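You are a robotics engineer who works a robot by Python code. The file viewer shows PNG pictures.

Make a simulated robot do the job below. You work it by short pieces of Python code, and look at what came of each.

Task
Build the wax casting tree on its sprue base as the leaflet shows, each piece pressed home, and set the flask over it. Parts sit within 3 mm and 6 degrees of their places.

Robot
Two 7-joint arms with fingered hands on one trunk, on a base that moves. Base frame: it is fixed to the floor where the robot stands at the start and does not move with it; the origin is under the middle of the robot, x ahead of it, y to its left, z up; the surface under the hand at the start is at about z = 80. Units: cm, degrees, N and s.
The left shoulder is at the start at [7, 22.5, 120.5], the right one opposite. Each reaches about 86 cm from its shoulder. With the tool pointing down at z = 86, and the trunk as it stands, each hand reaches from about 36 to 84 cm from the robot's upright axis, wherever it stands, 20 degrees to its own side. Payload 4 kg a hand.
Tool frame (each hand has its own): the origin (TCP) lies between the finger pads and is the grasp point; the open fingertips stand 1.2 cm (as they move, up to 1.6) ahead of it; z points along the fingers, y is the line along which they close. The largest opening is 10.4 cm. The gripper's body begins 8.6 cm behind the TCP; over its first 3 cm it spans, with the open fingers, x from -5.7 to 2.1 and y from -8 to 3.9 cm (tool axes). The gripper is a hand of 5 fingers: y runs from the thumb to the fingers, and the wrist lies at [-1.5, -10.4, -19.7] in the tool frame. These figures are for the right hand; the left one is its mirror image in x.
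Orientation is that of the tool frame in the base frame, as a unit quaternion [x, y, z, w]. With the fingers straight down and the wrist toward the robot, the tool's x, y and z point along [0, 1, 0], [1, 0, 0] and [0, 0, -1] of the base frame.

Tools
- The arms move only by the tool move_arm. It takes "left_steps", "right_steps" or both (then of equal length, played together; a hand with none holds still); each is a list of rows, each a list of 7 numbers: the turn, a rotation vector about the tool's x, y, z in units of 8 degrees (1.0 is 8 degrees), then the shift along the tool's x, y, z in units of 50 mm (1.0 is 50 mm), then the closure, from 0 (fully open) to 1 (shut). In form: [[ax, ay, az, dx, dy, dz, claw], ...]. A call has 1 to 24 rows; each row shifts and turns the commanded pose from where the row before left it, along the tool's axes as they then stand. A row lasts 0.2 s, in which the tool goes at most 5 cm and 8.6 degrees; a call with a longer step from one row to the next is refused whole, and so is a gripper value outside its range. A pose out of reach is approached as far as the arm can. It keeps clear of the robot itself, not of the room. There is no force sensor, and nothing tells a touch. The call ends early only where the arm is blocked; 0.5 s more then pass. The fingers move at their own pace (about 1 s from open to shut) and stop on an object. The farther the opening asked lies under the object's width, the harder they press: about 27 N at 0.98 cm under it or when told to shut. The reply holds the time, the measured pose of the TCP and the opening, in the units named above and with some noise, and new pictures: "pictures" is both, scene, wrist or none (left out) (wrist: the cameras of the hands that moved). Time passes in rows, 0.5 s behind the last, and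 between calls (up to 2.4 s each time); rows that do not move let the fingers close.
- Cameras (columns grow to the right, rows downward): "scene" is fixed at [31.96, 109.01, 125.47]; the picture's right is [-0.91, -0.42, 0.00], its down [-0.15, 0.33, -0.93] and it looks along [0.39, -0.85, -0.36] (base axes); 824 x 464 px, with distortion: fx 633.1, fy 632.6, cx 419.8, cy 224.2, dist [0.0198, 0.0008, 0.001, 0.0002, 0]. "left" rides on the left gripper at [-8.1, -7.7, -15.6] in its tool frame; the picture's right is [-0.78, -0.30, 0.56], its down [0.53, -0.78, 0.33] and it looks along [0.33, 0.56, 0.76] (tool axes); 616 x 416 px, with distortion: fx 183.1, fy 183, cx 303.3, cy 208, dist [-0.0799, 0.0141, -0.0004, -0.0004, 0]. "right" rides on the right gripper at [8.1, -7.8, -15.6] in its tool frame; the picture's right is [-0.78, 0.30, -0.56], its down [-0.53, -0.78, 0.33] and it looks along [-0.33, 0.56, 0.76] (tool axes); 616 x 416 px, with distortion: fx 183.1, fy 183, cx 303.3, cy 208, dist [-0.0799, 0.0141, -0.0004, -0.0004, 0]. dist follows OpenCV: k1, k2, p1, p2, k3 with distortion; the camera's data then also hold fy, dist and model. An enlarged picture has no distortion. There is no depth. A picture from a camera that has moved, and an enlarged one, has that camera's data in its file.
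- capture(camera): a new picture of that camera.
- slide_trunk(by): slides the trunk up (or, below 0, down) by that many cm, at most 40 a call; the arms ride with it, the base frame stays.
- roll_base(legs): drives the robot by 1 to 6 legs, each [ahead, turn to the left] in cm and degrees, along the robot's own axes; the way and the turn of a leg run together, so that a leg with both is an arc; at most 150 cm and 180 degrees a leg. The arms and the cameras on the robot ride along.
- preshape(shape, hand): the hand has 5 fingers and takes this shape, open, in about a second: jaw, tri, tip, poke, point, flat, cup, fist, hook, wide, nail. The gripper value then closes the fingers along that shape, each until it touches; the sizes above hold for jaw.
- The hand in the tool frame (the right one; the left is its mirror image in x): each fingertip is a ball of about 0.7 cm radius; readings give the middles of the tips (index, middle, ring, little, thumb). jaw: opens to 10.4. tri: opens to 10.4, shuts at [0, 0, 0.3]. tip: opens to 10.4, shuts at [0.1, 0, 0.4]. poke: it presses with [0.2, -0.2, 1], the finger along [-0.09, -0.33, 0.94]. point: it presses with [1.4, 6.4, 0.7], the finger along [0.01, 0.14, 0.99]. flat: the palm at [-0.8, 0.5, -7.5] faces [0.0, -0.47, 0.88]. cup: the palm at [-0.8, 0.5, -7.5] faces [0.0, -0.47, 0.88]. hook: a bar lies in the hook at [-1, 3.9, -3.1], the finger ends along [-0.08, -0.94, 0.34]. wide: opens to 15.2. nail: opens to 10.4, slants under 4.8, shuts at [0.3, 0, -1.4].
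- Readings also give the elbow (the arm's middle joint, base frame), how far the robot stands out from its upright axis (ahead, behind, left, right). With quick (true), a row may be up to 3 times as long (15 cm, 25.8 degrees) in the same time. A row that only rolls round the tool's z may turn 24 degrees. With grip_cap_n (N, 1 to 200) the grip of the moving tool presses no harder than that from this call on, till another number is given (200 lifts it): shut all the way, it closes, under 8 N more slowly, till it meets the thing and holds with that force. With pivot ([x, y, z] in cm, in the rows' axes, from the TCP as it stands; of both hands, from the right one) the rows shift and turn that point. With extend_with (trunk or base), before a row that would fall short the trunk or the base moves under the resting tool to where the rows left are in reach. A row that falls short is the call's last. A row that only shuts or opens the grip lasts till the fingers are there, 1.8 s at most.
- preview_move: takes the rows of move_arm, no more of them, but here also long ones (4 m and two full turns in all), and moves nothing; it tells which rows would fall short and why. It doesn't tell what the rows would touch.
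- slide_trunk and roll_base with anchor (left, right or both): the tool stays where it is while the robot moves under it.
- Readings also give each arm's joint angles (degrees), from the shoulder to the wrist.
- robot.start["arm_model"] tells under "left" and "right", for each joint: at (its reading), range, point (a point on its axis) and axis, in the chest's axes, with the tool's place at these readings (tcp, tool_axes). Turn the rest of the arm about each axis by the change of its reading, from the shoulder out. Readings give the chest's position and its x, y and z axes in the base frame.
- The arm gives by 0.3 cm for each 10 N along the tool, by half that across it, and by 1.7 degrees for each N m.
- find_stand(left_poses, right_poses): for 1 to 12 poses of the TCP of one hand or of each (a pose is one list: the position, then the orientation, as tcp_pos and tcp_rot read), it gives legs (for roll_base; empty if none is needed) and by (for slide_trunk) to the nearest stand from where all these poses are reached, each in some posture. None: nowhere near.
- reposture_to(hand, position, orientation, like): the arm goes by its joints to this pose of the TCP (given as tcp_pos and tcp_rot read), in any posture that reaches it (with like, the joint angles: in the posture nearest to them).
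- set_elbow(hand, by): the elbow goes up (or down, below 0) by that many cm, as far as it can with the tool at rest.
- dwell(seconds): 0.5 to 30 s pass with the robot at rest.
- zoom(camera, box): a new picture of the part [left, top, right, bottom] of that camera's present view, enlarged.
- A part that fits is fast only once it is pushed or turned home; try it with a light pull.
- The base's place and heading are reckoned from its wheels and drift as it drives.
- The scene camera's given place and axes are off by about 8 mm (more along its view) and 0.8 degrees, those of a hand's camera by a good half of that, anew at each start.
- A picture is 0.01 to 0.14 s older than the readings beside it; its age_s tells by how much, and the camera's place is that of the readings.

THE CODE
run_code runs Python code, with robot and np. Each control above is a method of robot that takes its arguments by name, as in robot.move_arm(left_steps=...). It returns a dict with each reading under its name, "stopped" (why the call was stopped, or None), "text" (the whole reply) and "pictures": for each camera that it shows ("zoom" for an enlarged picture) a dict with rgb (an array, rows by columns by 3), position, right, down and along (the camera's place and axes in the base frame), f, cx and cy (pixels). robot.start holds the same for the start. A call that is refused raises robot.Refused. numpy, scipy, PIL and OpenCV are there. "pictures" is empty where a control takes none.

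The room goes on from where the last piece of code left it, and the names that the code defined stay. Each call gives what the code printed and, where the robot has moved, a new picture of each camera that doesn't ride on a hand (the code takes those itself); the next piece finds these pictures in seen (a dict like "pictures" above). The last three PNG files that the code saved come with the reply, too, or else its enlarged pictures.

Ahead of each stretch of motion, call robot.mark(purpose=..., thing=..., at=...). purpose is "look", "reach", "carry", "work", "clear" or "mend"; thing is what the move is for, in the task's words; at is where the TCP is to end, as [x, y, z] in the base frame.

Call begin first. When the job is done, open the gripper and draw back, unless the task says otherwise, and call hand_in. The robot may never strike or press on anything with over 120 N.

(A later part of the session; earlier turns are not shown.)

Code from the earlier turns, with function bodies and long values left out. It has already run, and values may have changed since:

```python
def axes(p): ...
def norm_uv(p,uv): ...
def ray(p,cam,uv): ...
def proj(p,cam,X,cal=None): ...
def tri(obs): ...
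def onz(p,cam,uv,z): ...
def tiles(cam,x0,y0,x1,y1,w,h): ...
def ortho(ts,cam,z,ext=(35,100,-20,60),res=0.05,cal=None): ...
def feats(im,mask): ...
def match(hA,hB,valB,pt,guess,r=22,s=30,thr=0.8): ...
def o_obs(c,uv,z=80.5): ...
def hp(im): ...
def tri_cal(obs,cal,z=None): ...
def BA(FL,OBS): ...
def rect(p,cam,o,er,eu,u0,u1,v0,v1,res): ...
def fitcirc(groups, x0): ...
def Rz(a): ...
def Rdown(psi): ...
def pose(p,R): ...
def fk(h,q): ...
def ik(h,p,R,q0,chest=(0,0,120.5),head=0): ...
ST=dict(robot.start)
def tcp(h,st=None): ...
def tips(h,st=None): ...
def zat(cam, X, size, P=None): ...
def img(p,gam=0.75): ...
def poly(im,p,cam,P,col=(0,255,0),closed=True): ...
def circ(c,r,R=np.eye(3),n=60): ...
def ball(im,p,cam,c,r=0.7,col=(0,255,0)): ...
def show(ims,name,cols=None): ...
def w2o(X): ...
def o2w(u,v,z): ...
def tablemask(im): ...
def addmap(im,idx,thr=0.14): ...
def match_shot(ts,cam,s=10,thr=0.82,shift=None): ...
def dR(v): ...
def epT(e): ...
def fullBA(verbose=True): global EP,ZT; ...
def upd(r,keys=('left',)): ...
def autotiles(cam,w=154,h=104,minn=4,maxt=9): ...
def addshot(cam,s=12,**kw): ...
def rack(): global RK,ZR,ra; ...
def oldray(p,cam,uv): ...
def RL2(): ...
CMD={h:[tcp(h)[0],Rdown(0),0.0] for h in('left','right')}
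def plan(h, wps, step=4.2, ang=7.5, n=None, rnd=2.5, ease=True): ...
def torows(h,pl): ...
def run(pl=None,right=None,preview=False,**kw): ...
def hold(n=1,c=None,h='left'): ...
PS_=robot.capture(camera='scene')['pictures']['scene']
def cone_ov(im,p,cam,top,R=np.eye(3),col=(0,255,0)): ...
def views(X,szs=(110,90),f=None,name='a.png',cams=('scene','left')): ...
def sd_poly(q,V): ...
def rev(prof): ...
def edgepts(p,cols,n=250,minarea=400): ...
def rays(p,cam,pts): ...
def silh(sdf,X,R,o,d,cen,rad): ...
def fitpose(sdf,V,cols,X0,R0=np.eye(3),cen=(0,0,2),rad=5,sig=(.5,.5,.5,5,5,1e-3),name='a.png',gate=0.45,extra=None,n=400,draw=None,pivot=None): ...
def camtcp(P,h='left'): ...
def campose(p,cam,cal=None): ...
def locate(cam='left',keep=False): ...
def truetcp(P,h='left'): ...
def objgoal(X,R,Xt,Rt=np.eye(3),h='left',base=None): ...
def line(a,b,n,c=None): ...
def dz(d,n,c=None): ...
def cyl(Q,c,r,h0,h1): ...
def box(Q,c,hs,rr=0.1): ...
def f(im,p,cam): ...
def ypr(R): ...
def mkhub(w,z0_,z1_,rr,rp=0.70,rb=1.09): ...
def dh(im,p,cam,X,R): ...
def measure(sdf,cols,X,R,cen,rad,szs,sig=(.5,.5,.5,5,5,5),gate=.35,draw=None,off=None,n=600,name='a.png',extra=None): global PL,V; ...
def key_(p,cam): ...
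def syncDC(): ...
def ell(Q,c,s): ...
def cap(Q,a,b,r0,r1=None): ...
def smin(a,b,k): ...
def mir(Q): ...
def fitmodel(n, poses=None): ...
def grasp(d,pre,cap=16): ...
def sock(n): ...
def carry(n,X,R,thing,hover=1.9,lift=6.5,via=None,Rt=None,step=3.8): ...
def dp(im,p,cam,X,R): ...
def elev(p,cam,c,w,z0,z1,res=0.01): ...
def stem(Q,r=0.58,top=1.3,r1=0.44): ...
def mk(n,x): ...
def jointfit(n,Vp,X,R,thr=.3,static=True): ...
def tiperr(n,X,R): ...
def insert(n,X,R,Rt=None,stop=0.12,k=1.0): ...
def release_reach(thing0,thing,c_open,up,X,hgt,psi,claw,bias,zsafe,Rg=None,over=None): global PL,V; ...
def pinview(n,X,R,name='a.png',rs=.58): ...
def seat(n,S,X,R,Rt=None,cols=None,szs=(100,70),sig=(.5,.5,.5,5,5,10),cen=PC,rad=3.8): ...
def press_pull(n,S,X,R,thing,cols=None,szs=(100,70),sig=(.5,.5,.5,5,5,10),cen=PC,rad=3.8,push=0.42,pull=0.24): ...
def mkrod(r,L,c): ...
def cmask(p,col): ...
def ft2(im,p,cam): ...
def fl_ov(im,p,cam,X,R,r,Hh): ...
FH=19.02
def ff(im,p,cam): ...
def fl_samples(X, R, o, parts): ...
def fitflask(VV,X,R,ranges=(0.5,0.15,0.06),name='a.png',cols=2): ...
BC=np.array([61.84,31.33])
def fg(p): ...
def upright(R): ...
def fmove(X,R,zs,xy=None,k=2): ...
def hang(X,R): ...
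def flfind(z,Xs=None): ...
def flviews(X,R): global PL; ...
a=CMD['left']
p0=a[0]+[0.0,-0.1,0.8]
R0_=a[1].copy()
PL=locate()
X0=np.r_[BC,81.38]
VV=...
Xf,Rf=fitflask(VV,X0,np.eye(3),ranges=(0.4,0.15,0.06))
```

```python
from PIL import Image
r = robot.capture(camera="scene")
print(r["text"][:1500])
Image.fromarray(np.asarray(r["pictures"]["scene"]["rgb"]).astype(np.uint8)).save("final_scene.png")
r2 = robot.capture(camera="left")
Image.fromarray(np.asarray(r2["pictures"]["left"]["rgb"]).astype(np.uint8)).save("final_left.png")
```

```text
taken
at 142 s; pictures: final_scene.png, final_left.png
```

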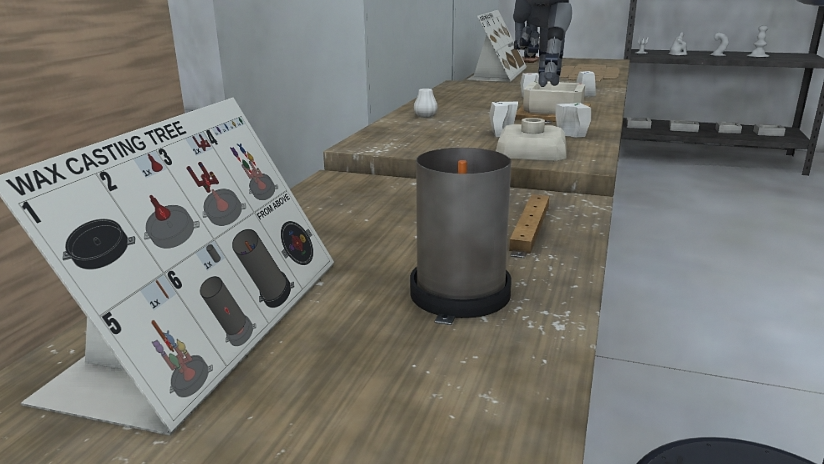

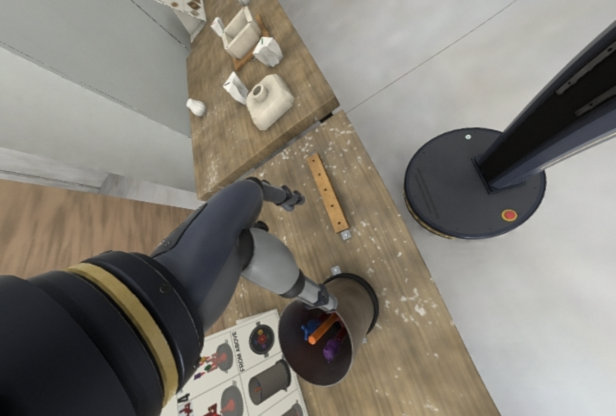

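Request:
hand_in()

```text
Handed in.
```

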